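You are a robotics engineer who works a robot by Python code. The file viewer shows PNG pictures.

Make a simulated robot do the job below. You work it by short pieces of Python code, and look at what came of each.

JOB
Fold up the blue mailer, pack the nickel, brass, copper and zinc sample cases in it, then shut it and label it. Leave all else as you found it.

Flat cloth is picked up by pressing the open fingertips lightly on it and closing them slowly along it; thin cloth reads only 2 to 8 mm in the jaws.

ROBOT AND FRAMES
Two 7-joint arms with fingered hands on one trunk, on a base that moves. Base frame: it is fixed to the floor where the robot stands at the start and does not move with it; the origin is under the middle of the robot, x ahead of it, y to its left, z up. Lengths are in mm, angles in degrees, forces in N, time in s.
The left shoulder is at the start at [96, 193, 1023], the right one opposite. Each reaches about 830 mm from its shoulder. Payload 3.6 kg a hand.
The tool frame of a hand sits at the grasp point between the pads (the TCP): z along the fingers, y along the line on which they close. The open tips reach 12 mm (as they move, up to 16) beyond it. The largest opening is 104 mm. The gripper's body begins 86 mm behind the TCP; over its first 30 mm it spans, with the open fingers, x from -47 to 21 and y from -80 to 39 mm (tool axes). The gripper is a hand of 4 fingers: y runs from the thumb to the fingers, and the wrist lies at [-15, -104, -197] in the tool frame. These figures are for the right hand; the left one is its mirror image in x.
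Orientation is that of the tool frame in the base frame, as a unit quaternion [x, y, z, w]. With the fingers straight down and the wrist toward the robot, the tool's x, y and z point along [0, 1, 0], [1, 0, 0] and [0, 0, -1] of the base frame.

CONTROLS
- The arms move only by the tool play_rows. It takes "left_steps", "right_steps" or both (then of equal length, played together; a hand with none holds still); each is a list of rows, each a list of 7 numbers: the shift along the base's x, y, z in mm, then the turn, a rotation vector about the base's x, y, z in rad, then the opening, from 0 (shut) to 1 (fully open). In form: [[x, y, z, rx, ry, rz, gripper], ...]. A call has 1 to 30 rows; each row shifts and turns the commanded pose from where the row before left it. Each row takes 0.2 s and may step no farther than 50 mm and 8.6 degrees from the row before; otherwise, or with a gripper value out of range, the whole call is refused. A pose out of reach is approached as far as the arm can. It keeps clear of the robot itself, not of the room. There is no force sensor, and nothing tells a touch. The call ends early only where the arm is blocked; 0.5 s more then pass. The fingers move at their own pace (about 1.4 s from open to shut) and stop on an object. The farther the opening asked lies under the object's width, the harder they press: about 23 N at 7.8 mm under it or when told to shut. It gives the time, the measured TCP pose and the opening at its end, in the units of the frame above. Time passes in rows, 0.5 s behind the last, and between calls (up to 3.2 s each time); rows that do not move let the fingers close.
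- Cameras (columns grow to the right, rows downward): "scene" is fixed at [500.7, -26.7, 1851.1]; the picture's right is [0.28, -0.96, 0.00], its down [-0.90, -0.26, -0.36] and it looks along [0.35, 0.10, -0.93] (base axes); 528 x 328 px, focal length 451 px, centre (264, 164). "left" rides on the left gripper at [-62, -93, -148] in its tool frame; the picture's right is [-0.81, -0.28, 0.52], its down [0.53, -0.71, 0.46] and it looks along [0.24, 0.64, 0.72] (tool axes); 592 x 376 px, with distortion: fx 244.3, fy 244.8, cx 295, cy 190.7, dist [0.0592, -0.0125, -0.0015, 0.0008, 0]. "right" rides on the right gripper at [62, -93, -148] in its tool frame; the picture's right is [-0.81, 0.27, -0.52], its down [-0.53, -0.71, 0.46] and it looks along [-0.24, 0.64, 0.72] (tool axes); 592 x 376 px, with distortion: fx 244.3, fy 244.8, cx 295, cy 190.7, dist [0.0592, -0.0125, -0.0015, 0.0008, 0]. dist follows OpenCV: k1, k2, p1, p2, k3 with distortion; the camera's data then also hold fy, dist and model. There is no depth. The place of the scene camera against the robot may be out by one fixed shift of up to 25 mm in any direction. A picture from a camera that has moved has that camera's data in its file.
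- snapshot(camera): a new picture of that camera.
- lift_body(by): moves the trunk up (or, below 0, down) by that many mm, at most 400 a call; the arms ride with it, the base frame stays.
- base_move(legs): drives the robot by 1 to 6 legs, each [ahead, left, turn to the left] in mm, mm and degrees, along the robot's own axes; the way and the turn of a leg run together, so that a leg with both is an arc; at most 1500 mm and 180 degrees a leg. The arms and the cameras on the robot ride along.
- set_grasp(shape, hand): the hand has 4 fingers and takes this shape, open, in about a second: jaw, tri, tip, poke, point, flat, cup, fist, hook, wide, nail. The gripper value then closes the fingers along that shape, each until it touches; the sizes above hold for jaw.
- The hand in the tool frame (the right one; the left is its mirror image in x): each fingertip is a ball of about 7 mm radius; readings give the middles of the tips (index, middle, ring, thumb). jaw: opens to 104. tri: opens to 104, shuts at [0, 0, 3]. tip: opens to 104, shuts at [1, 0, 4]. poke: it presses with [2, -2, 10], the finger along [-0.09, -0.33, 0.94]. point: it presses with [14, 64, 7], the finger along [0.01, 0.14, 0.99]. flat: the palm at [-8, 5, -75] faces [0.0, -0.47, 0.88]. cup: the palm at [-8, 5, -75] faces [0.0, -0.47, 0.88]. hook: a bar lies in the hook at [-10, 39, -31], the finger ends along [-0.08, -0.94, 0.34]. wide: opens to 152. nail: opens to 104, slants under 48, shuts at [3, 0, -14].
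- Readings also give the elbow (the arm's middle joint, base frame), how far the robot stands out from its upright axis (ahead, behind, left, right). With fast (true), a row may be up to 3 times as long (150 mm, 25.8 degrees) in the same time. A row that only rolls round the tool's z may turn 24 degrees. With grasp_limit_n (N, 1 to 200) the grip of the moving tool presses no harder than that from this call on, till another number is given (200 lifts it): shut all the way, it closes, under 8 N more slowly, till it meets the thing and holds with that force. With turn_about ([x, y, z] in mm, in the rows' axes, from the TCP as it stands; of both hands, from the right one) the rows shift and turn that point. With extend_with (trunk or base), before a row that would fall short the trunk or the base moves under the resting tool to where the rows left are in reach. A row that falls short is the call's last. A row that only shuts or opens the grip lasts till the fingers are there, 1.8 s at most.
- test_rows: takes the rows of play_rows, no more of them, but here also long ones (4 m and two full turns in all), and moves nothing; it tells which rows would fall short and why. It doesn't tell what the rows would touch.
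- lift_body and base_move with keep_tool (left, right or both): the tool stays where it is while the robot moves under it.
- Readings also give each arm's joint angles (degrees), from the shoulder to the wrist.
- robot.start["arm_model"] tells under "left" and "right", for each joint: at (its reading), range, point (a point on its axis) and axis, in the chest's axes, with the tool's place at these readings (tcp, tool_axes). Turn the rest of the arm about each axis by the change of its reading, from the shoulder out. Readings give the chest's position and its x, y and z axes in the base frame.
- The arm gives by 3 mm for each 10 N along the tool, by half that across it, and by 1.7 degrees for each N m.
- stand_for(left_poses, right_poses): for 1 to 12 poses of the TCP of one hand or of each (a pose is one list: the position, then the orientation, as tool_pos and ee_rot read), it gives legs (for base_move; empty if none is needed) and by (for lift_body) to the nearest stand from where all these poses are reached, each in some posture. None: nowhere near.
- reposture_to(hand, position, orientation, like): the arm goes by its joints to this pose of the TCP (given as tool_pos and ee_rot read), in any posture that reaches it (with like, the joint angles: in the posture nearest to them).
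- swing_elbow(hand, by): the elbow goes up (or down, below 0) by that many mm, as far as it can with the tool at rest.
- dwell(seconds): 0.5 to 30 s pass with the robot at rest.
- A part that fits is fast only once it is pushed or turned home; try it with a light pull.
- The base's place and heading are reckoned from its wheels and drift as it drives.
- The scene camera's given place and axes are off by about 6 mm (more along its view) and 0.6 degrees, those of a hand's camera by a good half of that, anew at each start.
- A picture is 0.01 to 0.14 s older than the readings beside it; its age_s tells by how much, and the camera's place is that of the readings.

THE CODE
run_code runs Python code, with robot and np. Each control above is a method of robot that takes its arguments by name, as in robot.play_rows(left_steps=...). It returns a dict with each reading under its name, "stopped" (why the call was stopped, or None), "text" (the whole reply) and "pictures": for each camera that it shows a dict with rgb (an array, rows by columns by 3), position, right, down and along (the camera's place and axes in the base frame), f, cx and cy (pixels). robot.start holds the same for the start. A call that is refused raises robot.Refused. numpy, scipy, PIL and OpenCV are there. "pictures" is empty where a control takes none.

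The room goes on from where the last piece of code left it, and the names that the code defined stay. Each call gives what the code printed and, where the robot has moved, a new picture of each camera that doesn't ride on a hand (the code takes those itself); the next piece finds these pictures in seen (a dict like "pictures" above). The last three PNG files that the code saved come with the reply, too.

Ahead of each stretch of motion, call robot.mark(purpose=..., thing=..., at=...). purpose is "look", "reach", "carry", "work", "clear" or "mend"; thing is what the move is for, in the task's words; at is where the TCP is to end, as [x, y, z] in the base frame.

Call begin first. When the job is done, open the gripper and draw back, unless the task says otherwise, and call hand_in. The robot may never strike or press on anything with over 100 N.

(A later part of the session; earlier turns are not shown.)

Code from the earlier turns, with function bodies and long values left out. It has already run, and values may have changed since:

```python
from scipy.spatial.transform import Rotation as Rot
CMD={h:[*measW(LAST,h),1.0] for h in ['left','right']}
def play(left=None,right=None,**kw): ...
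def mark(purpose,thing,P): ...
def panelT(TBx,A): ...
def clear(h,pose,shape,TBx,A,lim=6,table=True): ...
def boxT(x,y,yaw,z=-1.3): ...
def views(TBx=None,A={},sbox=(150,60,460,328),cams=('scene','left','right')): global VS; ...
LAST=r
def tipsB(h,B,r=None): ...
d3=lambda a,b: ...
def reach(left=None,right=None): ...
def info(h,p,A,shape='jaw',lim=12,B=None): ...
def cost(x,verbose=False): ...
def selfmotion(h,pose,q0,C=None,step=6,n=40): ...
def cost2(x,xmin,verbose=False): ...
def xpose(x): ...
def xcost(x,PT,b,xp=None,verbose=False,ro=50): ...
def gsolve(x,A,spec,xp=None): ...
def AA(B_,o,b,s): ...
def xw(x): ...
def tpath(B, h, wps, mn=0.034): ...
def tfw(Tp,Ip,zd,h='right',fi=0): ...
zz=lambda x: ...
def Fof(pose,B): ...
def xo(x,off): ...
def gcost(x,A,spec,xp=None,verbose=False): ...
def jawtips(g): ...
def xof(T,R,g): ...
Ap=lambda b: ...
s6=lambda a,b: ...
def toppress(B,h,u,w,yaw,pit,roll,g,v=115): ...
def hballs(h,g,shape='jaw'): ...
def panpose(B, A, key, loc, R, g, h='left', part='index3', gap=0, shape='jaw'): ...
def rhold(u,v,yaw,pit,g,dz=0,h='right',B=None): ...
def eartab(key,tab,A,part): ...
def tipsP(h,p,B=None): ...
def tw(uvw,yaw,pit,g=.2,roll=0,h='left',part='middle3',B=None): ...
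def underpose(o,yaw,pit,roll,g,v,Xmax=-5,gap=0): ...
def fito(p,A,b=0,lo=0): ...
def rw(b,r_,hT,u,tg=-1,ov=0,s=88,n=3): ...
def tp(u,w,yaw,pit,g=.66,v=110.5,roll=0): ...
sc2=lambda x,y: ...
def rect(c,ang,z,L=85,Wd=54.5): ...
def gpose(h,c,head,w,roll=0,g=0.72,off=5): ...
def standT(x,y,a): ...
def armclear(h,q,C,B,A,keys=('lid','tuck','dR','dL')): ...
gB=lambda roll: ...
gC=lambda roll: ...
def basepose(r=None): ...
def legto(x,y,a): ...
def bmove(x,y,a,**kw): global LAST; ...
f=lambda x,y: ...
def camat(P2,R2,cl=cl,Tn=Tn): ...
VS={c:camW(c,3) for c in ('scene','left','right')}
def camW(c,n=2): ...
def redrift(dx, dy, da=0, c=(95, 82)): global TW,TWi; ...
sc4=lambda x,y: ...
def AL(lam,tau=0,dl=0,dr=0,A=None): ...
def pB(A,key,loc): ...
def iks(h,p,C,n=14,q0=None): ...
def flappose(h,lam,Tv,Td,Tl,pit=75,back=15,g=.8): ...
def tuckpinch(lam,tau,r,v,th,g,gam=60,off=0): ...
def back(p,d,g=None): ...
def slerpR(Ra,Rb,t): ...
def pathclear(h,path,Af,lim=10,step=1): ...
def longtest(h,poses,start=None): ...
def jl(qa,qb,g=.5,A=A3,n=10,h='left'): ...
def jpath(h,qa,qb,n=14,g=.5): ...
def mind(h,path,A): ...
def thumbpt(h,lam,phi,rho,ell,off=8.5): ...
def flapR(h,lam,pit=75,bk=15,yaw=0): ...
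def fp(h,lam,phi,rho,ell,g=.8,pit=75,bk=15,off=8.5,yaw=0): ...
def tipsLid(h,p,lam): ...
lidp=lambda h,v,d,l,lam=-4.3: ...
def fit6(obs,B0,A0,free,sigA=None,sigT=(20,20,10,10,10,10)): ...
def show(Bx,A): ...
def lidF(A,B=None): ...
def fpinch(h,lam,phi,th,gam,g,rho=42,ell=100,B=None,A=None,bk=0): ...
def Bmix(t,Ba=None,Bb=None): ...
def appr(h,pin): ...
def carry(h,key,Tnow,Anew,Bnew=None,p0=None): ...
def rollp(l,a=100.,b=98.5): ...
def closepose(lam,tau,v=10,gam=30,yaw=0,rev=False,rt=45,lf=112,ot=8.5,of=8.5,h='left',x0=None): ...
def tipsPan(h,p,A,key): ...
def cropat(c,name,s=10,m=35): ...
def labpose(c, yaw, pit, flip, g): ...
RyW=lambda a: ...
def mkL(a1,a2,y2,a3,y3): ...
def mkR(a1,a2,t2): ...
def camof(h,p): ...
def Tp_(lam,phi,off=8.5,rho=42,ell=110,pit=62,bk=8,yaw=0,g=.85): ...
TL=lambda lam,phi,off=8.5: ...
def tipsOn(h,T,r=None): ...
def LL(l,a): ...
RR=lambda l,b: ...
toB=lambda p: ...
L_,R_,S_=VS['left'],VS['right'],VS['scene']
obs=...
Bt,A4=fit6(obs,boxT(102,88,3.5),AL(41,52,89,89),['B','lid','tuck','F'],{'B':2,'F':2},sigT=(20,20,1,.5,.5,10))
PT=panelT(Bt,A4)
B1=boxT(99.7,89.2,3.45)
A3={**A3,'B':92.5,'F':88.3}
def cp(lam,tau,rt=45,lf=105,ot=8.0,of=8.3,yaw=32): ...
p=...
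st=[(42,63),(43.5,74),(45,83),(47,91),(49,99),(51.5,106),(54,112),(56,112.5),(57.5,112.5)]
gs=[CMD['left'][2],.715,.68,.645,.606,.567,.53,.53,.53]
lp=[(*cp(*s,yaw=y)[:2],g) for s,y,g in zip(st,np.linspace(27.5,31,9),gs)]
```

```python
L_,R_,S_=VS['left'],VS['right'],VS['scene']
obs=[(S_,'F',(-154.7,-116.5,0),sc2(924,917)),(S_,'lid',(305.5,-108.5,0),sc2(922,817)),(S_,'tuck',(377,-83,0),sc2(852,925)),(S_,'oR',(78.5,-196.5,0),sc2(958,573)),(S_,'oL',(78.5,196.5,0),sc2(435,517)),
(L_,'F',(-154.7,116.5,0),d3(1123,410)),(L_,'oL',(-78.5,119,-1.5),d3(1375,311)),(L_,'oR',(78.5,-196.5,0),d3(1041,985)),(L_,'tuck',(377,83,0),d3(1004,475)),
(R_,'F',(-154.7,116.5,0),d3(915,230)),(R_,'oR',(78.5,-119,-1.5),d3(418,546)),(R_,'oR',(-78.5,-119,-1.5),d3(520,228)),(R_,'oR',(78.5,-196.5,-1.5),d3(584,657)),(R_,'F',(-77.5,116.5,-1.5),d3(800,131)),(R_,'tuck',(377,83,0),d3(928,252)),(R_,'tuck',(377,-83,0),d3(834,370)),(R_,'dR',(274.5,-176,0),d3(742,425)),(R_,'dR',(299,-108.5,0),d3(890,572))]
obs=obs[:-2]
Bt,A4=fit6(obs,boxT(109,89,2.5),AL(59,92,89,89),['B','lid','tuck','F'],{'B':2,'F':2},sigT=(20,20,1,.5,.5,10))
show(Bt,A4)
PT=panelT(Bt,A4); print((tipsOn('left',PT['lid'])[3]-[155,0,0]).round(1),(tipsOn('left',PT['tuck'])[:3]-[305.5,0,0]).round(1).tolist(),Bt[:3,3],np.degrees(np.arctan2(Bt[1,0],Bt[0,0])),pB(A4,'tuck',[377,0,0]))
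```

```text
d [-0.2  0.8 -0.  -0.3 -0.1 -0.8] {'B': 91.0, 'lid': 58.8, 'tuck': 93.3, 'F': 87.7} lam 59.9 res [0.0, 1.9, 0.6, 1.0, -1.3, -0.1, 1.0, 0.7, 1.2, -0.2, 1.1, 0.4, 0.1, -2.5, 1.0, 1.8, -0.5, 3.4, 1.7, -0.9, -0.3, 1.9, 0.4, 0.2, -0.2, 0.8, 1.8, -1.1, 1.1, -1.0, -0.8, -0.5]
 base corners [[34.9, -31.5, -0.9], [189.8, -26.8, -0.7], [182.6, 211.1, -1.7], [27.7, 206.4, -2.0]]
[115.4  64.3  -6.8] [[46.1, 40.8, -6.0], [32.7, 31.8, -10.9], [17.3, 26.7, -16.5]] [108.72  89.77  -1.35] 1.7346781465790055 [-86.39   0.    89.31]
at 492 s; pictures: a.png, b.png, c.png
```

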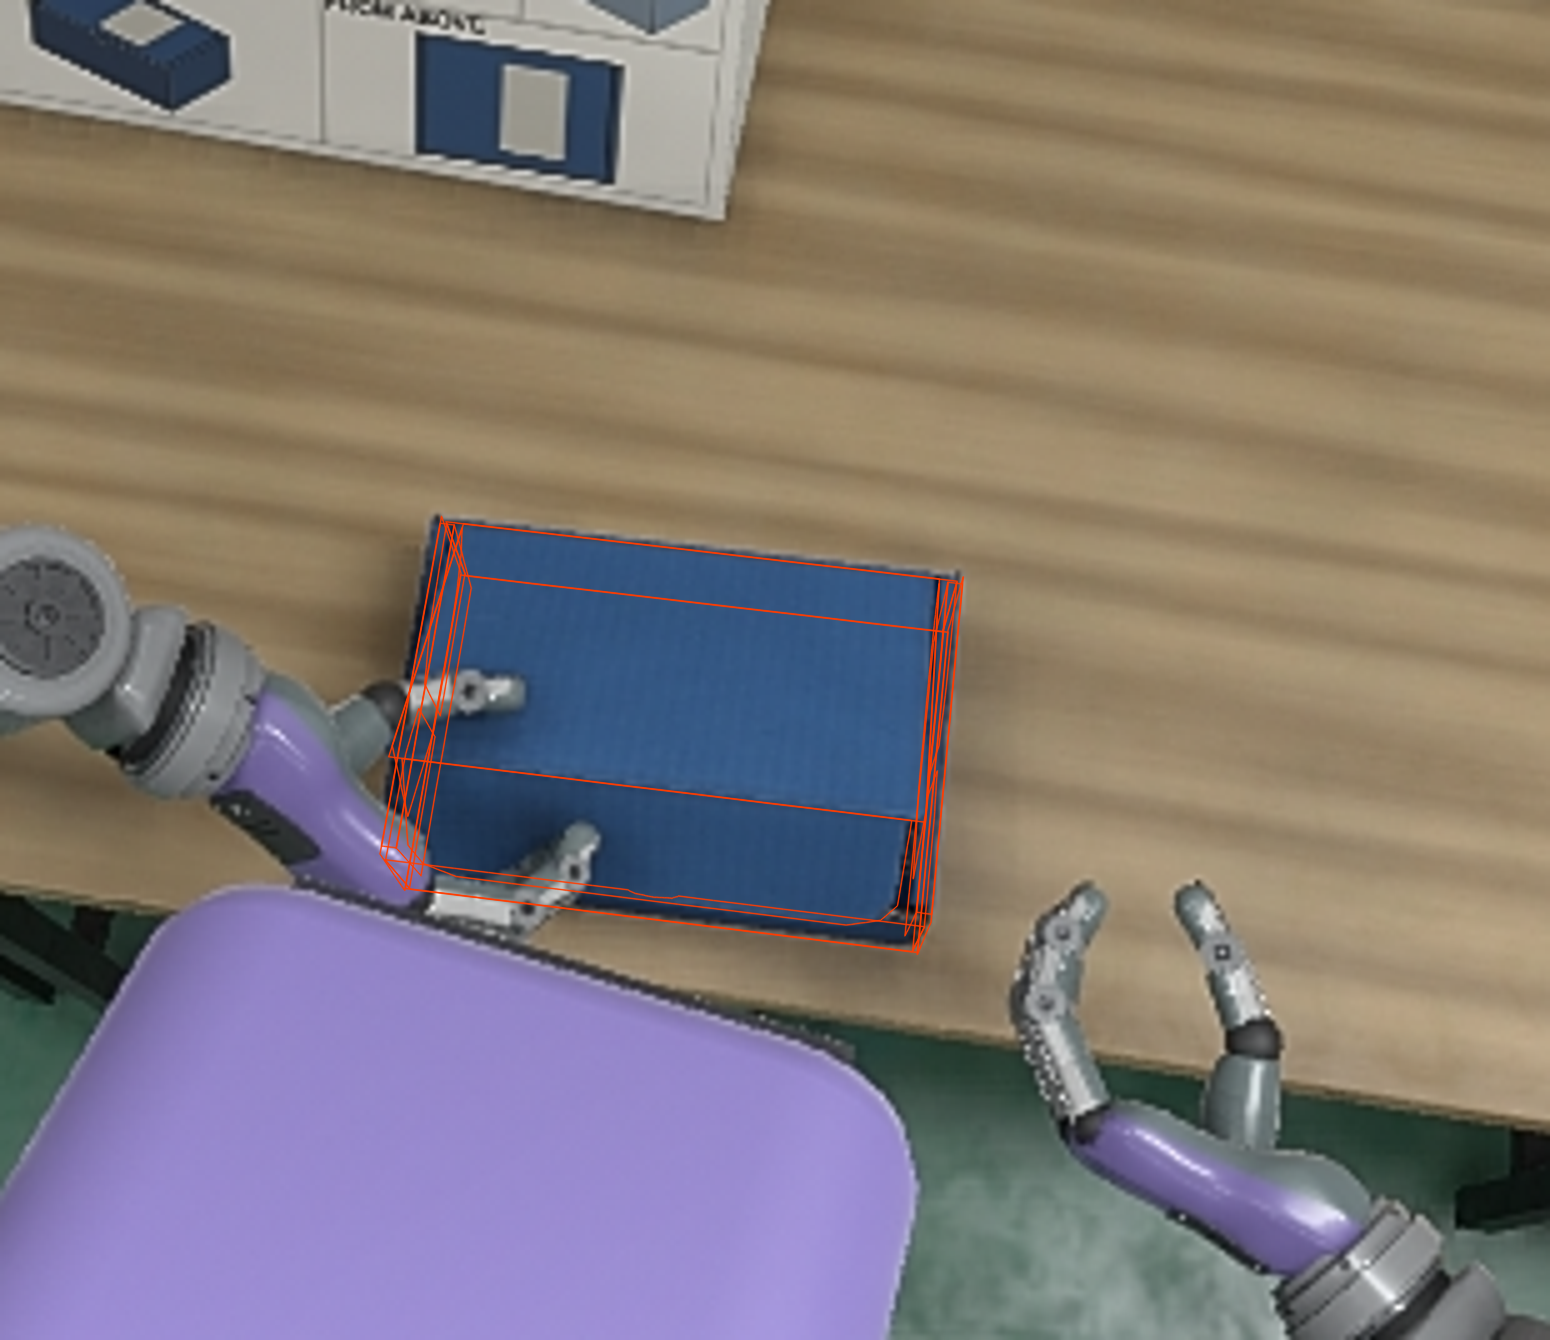

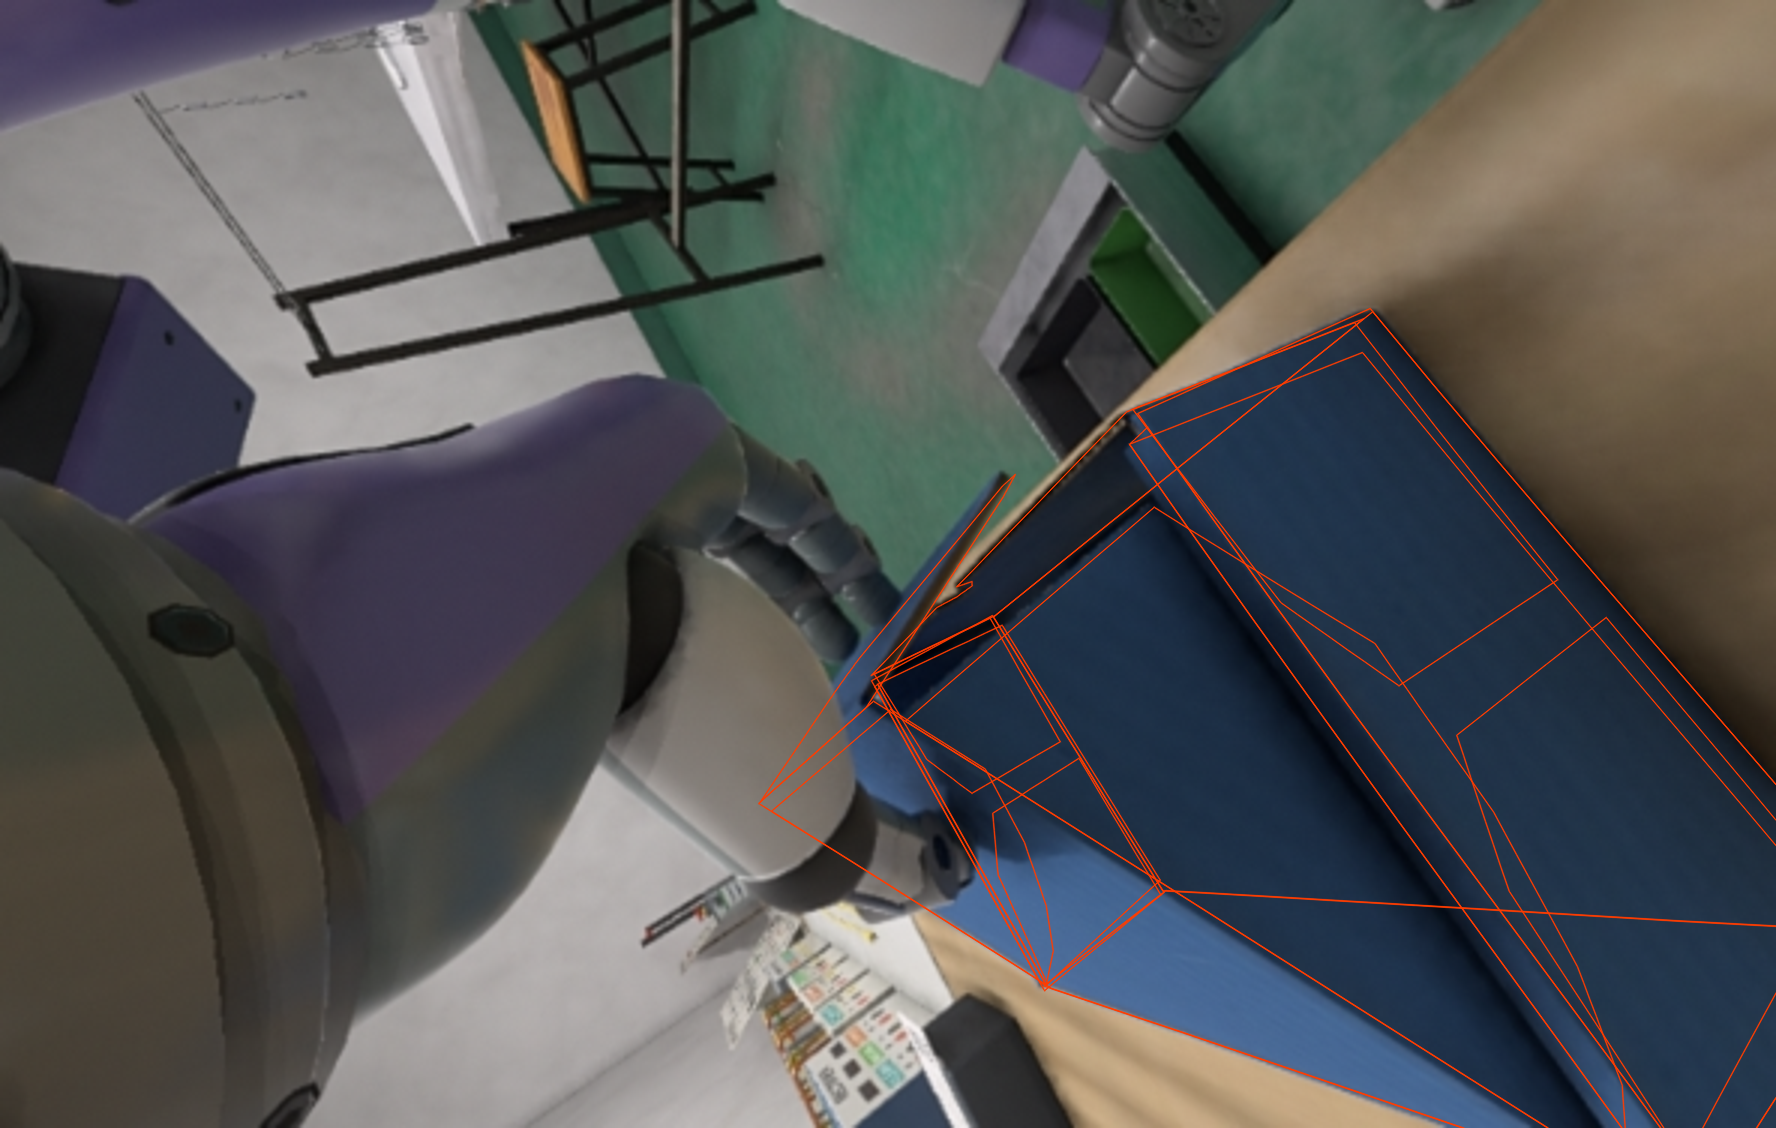

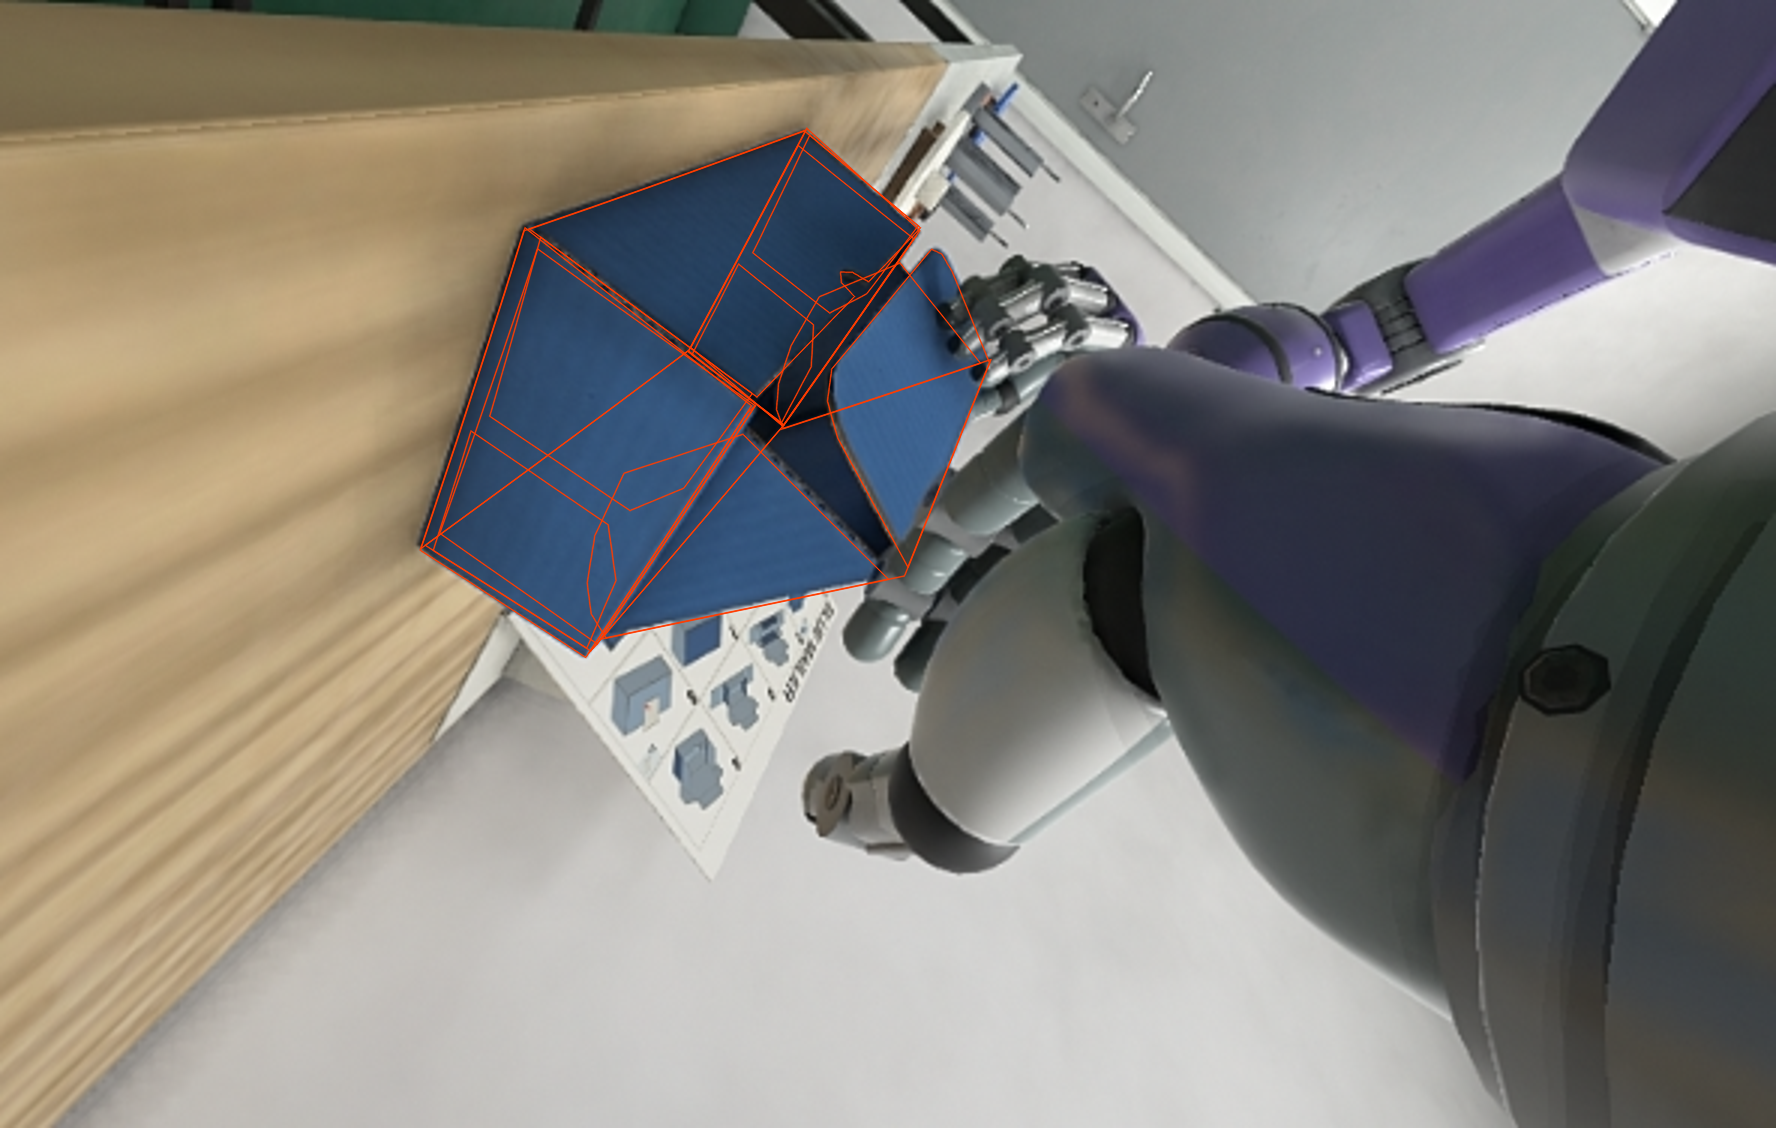

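```python
B1=boxT(108.7,89.8,1.73); A3={**A3,'B':91,'F':88}
views(Bt,A4)
print(tipsB('left',B1).round(1)); print(tipsB('right',B1).round(1))
PT=panelT(Bt,A4)
print('on lid',(tipsOn('left',PT['lid'])-[155,0,0]).round(1)); print('on tuck',(tipsOn('left',PT['tuck'])-[305.5,0,0]).round(1))
print(CMD['left'],CMD['right'])
```

```text
[[-80.5  41.2 114.3]
 [-78.7  32.4 128.5]
 [-76.8  27.4 144.8]
 [-20.5  64.9 140.9]]
[[ -81.9 -175.7  139.6]
 [ -82.5 -172.8  156.9]
 [ -86.3 -172.6  173.7]
 [ -76.8 -216.   149. ]]
on lid [[153.9  40.8  46.4]
 [159.5  31.8  33.2]
 [166.   26.7  18.2]
 [115.4  64.3  -6.8]]
on tuck [[ 46.1  40.8  -6. ]
 [ 32.7  31.8 -10.9]
 [ 17.3  26.7 -16.5]
 [ -4.7  64.3  35.5]]
[array([ 55.83, 142.55, 130.81]), array([[ 0.02, -0.86,  0.51],
       [-0.61, -0.42, -0.68],
       [ 0.8 , -0.3 , -0.53]]), 0.53] [array([  31.62, -107.99,  147.08]), array([[ 0.03, -0.2 ,  0.98],
       [-0.09,  0.98,  0.2 ],
       [-1.  , -0.09,  0.01]]), 0.26]
at 492 s; pictures: a.png, b.png, c.png
```

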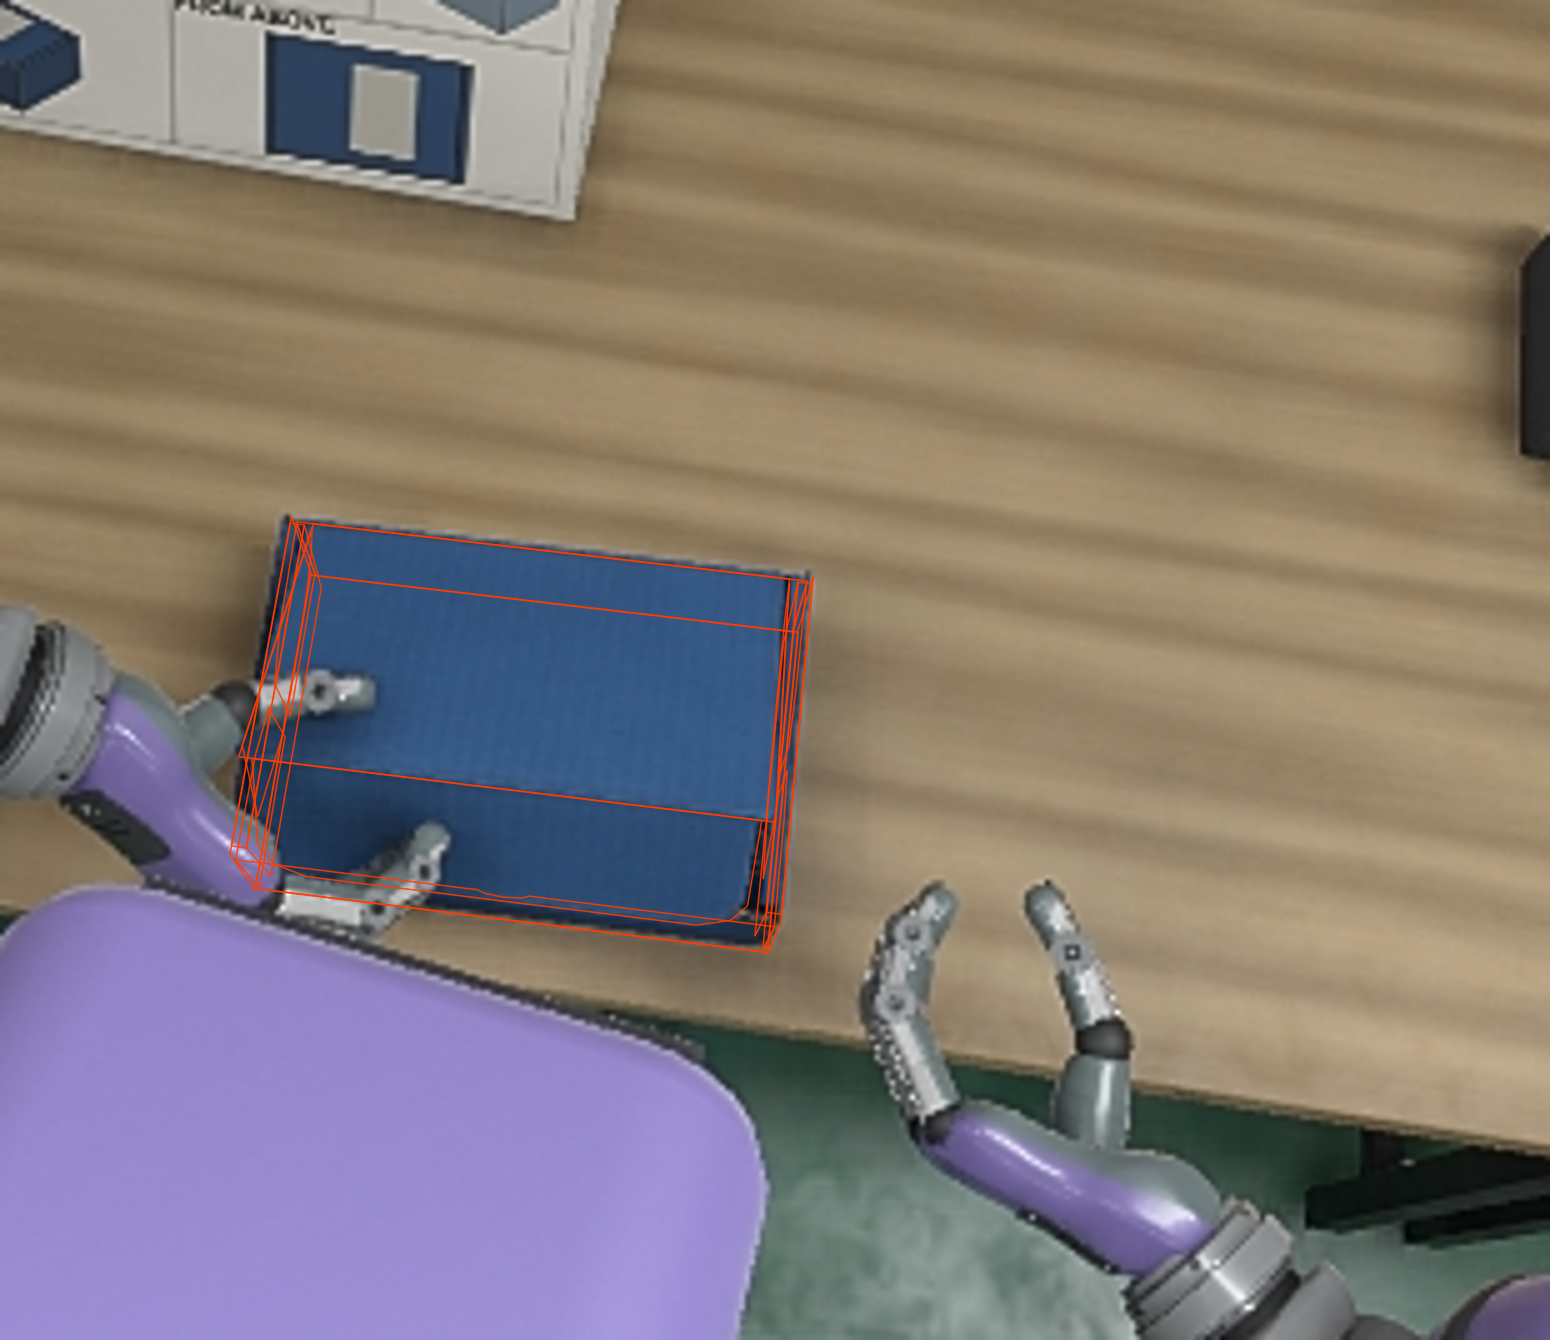

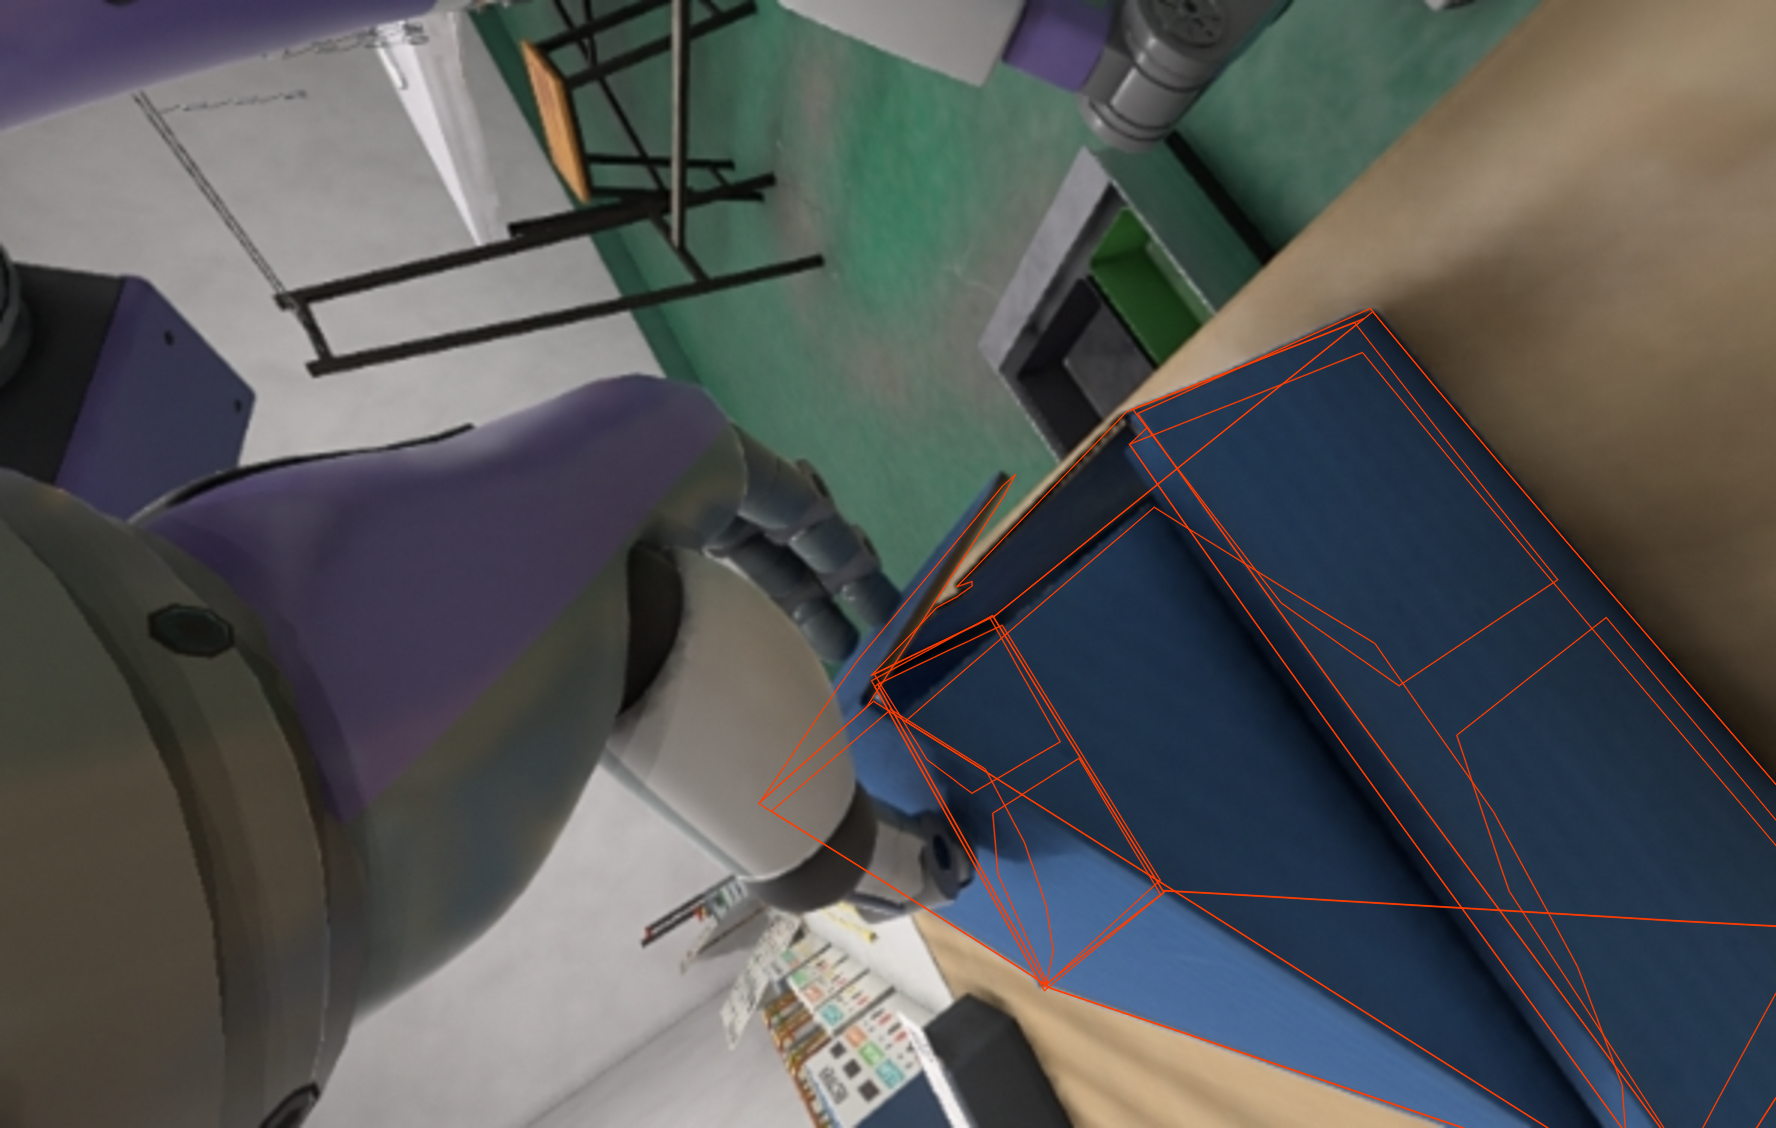

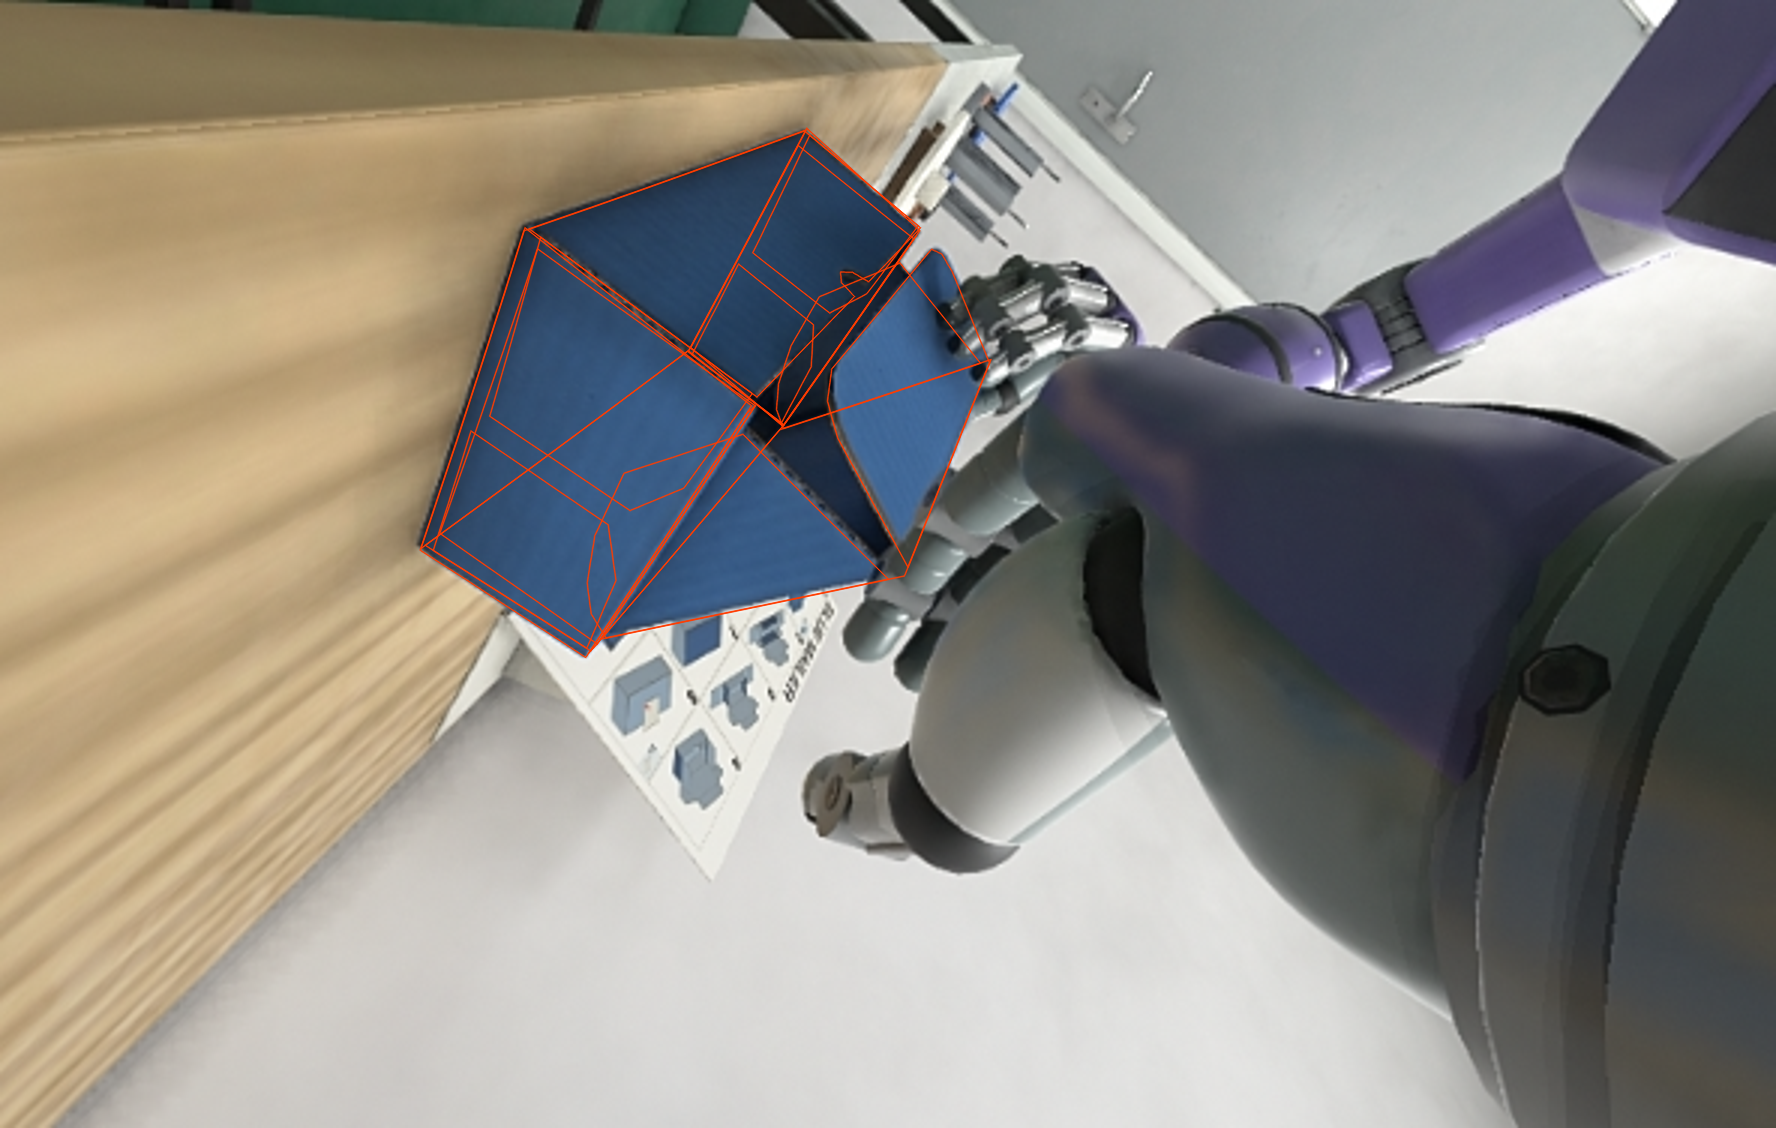

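```python
A_now=AL(59.85,93.3,89,89)
print('cmd tips lid',tipsPan('left',CMD['left'],A_now,'lid'),'tuck',tipsPan('left',CMD['left'],A_now,'tuck'))
print('meas tips',np.array(LAST['left_fingertips']),'model',jawtips(.53)*[-1,1,1])
def cp2(lam,tau,rt,lf,ot,of,yaw=31,v=64.3): return closepose(lam,tau,v,45,yaw,True,rt,lf,ot,of)[0]
T_=panelT(np.eye(4),A_now); tt=tipsP('left',CMD['left'])
print(((tt-T_['lid'][:3,3])@T_['lid'][:3,:3]-[155,0,0]).round(1)); print(((tt-T_['tuck'][:3,3])@T_['tuck'][:3,:3]-[305.5,0,0]).round(1))
def dpose(a,b): return (b[0]-a[0]).round(1), np.degrees(Rot.from_matrix(b[1]@a[1].T).as_rotvec()).round(1), round(b[2],3)
for args in [(59.85,93.3,46,115,3,6.8),(60,100,44,115,3,6.8),(60.5,106,42,115,2.5,6.8),(61,112,40,115,2,6.8),(64,110,38,115,2,6.8),(67,107,36,115,2,6.8)]:
    p=cp2(*args); A=AL(args[0],args[1],89,89)
    print(args,dpose(CMD['left'],p),'tip',pB(A,'tuck',[377,0,0]).round(1),tipsP('left',p)[[0,3]].round(0).tolist(),info('left',p,A))
```

```text
cmd tips lid [[153, 42, 45], [160, 31, 34], [170, 24, 22], [116, 65, -6]] tuck [[45, 42, -5], [33, 31, -11], [21, 24, -21], [-4, 65, 35]]
meas tips [[ -5.7  36.1   4.2]
 [ 11.   33.8   3.7]
 [ 27.   29.2  -0.5]
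 [  1.  -33.3   3.2]] model [[ -5.89  34.03   3.79]
 [ 10.89  34.51   4.05]
 [ 27.42  35.35  -0.27]
 [  0.27 -33.54   2.63]]
[[153.2  42.   45.3]
 [160.   31.4  34.1]
 [170.1  24.1  22.4]
 [115.6  65.4  -6.2]]
[[ 45.   42.   -5.3]
 [ 33.5  31.4 -11.4]
 [ 21.2  24.1 -20.8]
 [ -4.2  65.4  35.1]]
(59.85, 93.3, 46, 115, 3, 6.8) (array([ 1.1, -0.1, -0.9]), array([ 0.1, -2.2, -1.7]), 0.526) tip [-86.3   0.   89.3] [[-77.0, 43.0, 113.0], [-20.0, 64.0, 141.0]] P[ 57. 142. 130.] g0.53 wr[ 45. 310. 277.] wd353 {'lid': (-2.5, 'th3', 'out'), 'tuck': (-5.3, 'index3', 'out'), 'dL': (6.7, 'thball', 'out')} {}
(60, 100, 44, 115, 3, 6.8) (array([ 3.5,  0.9, -1.6]), array([ 0.2, -4.8, -1.7]), 0.477) tip [-78.6   0.   85.6] [[-72.0, 45.0, 112.0], [-20.0, 64.0, 141.0]] P[ 59. 143. 129.] g0.48 wr[ 41. 311. 276.] wd350 {'lid': (-2.4, 'th3', 'out'), 'tuck': (-5.2, 'index3', 'out'), 'dL': (6.0, 'thball', 'out')} {}
(60.5, 106, 42, 115, 2.5, 6.8) (array([ 5.5,  1.9, -2.6]), array([ 0.3, -7.4, -1.7]), 0.427) tip [-71.5   0.   82.1] [[-67.0, 46.0, 111.0], [-21.0, 64.0, 140.0]] P[ 61. 144. 128.] g0.43 wr[ 36. 312. 274.] wd346 {'lid': (-2.6, 'th3', 'out'), 'tuck': (-5.9, 'index3', 'out'), 'dL': (5.7, 'thball', 'out')} {}
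(61, 112, 40, 115, 2, 6.8) (array([ 7.3,  2.8, -3.2]), array([ 0.4, -9.6, -1.7]), 0.377) tip [-64.2   0.   79.5] [[-62.0, 48.0, 111.0], [-21.0, 64.0, 139.0]] P[ 63. 145. 128.] g0.38 wr[ 33. 313. 272.] wd343 {'lid': (-2.8, 'th3', 'out'), 'tuck': (-6.6, 'index3', 'out'), 'dL': (5.5, 'thball', 'out')} {}
(64, 110, 38, 115, 2, 6.8) (array([ 4.4,  2.8, -8.4]), array([ 0.4, -9.7, -1.7]), 0.374) tip [-66.6   0.   72.4] [[-65.0, 48.0, 106.0], [-24.0, 64.0, 134.0]] P[ 60. 145. 122.] g0.37 wr[ 29. 313. 267.] wd341 {'lid': (-2.7, 'th3', 'out'), 'tuck': (-6.5, 'index3', 'out'), 'dL': (6.9, 'thball', 'out')} {}
(67, 107, 36, 115, 2, 6.8) (array([  1.5,   2.7, -13.6]), array([ 0.4, -9.4, -1.7]), 0.375) tip [-69.9   0.   65.2] [[-68.0, 48.0, 101.0], [-27.0, 64.0, 129.0]] P[ 57. 145. 117.] g0.37 wr[ 27. 313. 262.] wd341 {'lid': (-2.7, 'th3', 'out'), 'tuck': (-6.5, 'index3', 'out'), 'dL': (8.5, 'thball', 'out')} {}
at 492 s; pictures: none, as the robot has not moved
```

```python
keys=[(60.1,98.5,44.5,115.4,4.6,6.3),(60.4,103,43,115.4,4.2,6.3),(60.7,107.5,41.5,115.4,3.9,6.3),(61,112,40,115.4,3.6,6.3)]
ps=[cp2(*k,yaw=32.3,v=65.2) for k in keys]
for p in ps: print(dpose(CMD['left'],p))
gs=[0.494,0.458,0.422,0.386]
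path=[(p[0],p[1],g) for p,g in zip(ps,gs)]
print(reach(left=path))
mark('work','tuck flap of the blue mailer',path[-1][0])
r=play(left=path+[path[-1]])
A5=AL(61,112,89,89); views(B1,A5)
```

```text
(array([ 1.8,  0.9, -1.6]), array([-0.5, -3.5, -1.1]), 0.496)
(array([ 3.4,  1.7, -2.3]), array([-0.4, -5.5, -1.1]), 0.459)
(array([ 4.9,  2.4, -2.9]), array([-0.3, -7.2, -1.1]), 0.423)
(array([ 6.3,  3.2, -3.2]), array([-0.3, -8.7, -1.1]), 0.386)
every row is in reach
t 493.0 stopped: None chest [334.2, 1.3, 1192.4]
left W [ 62.19 144.87 128.72] err [ 0.05 -0.86  1.15] [-0.26  0.02 -0.4 ] w 45.7 q [-41.4, 126.1, 40.1, 121.8, -22.9, 23.2, -4.8] 
   tips [[-5.5, 32.0, 4.3], [10.6, 28.9, 2.9], [26.5, 24.9, 0.3], [-0.4, -29.7, 2.7]]
at 493 s; pictures: scene, a.png, b.png, c.png
```

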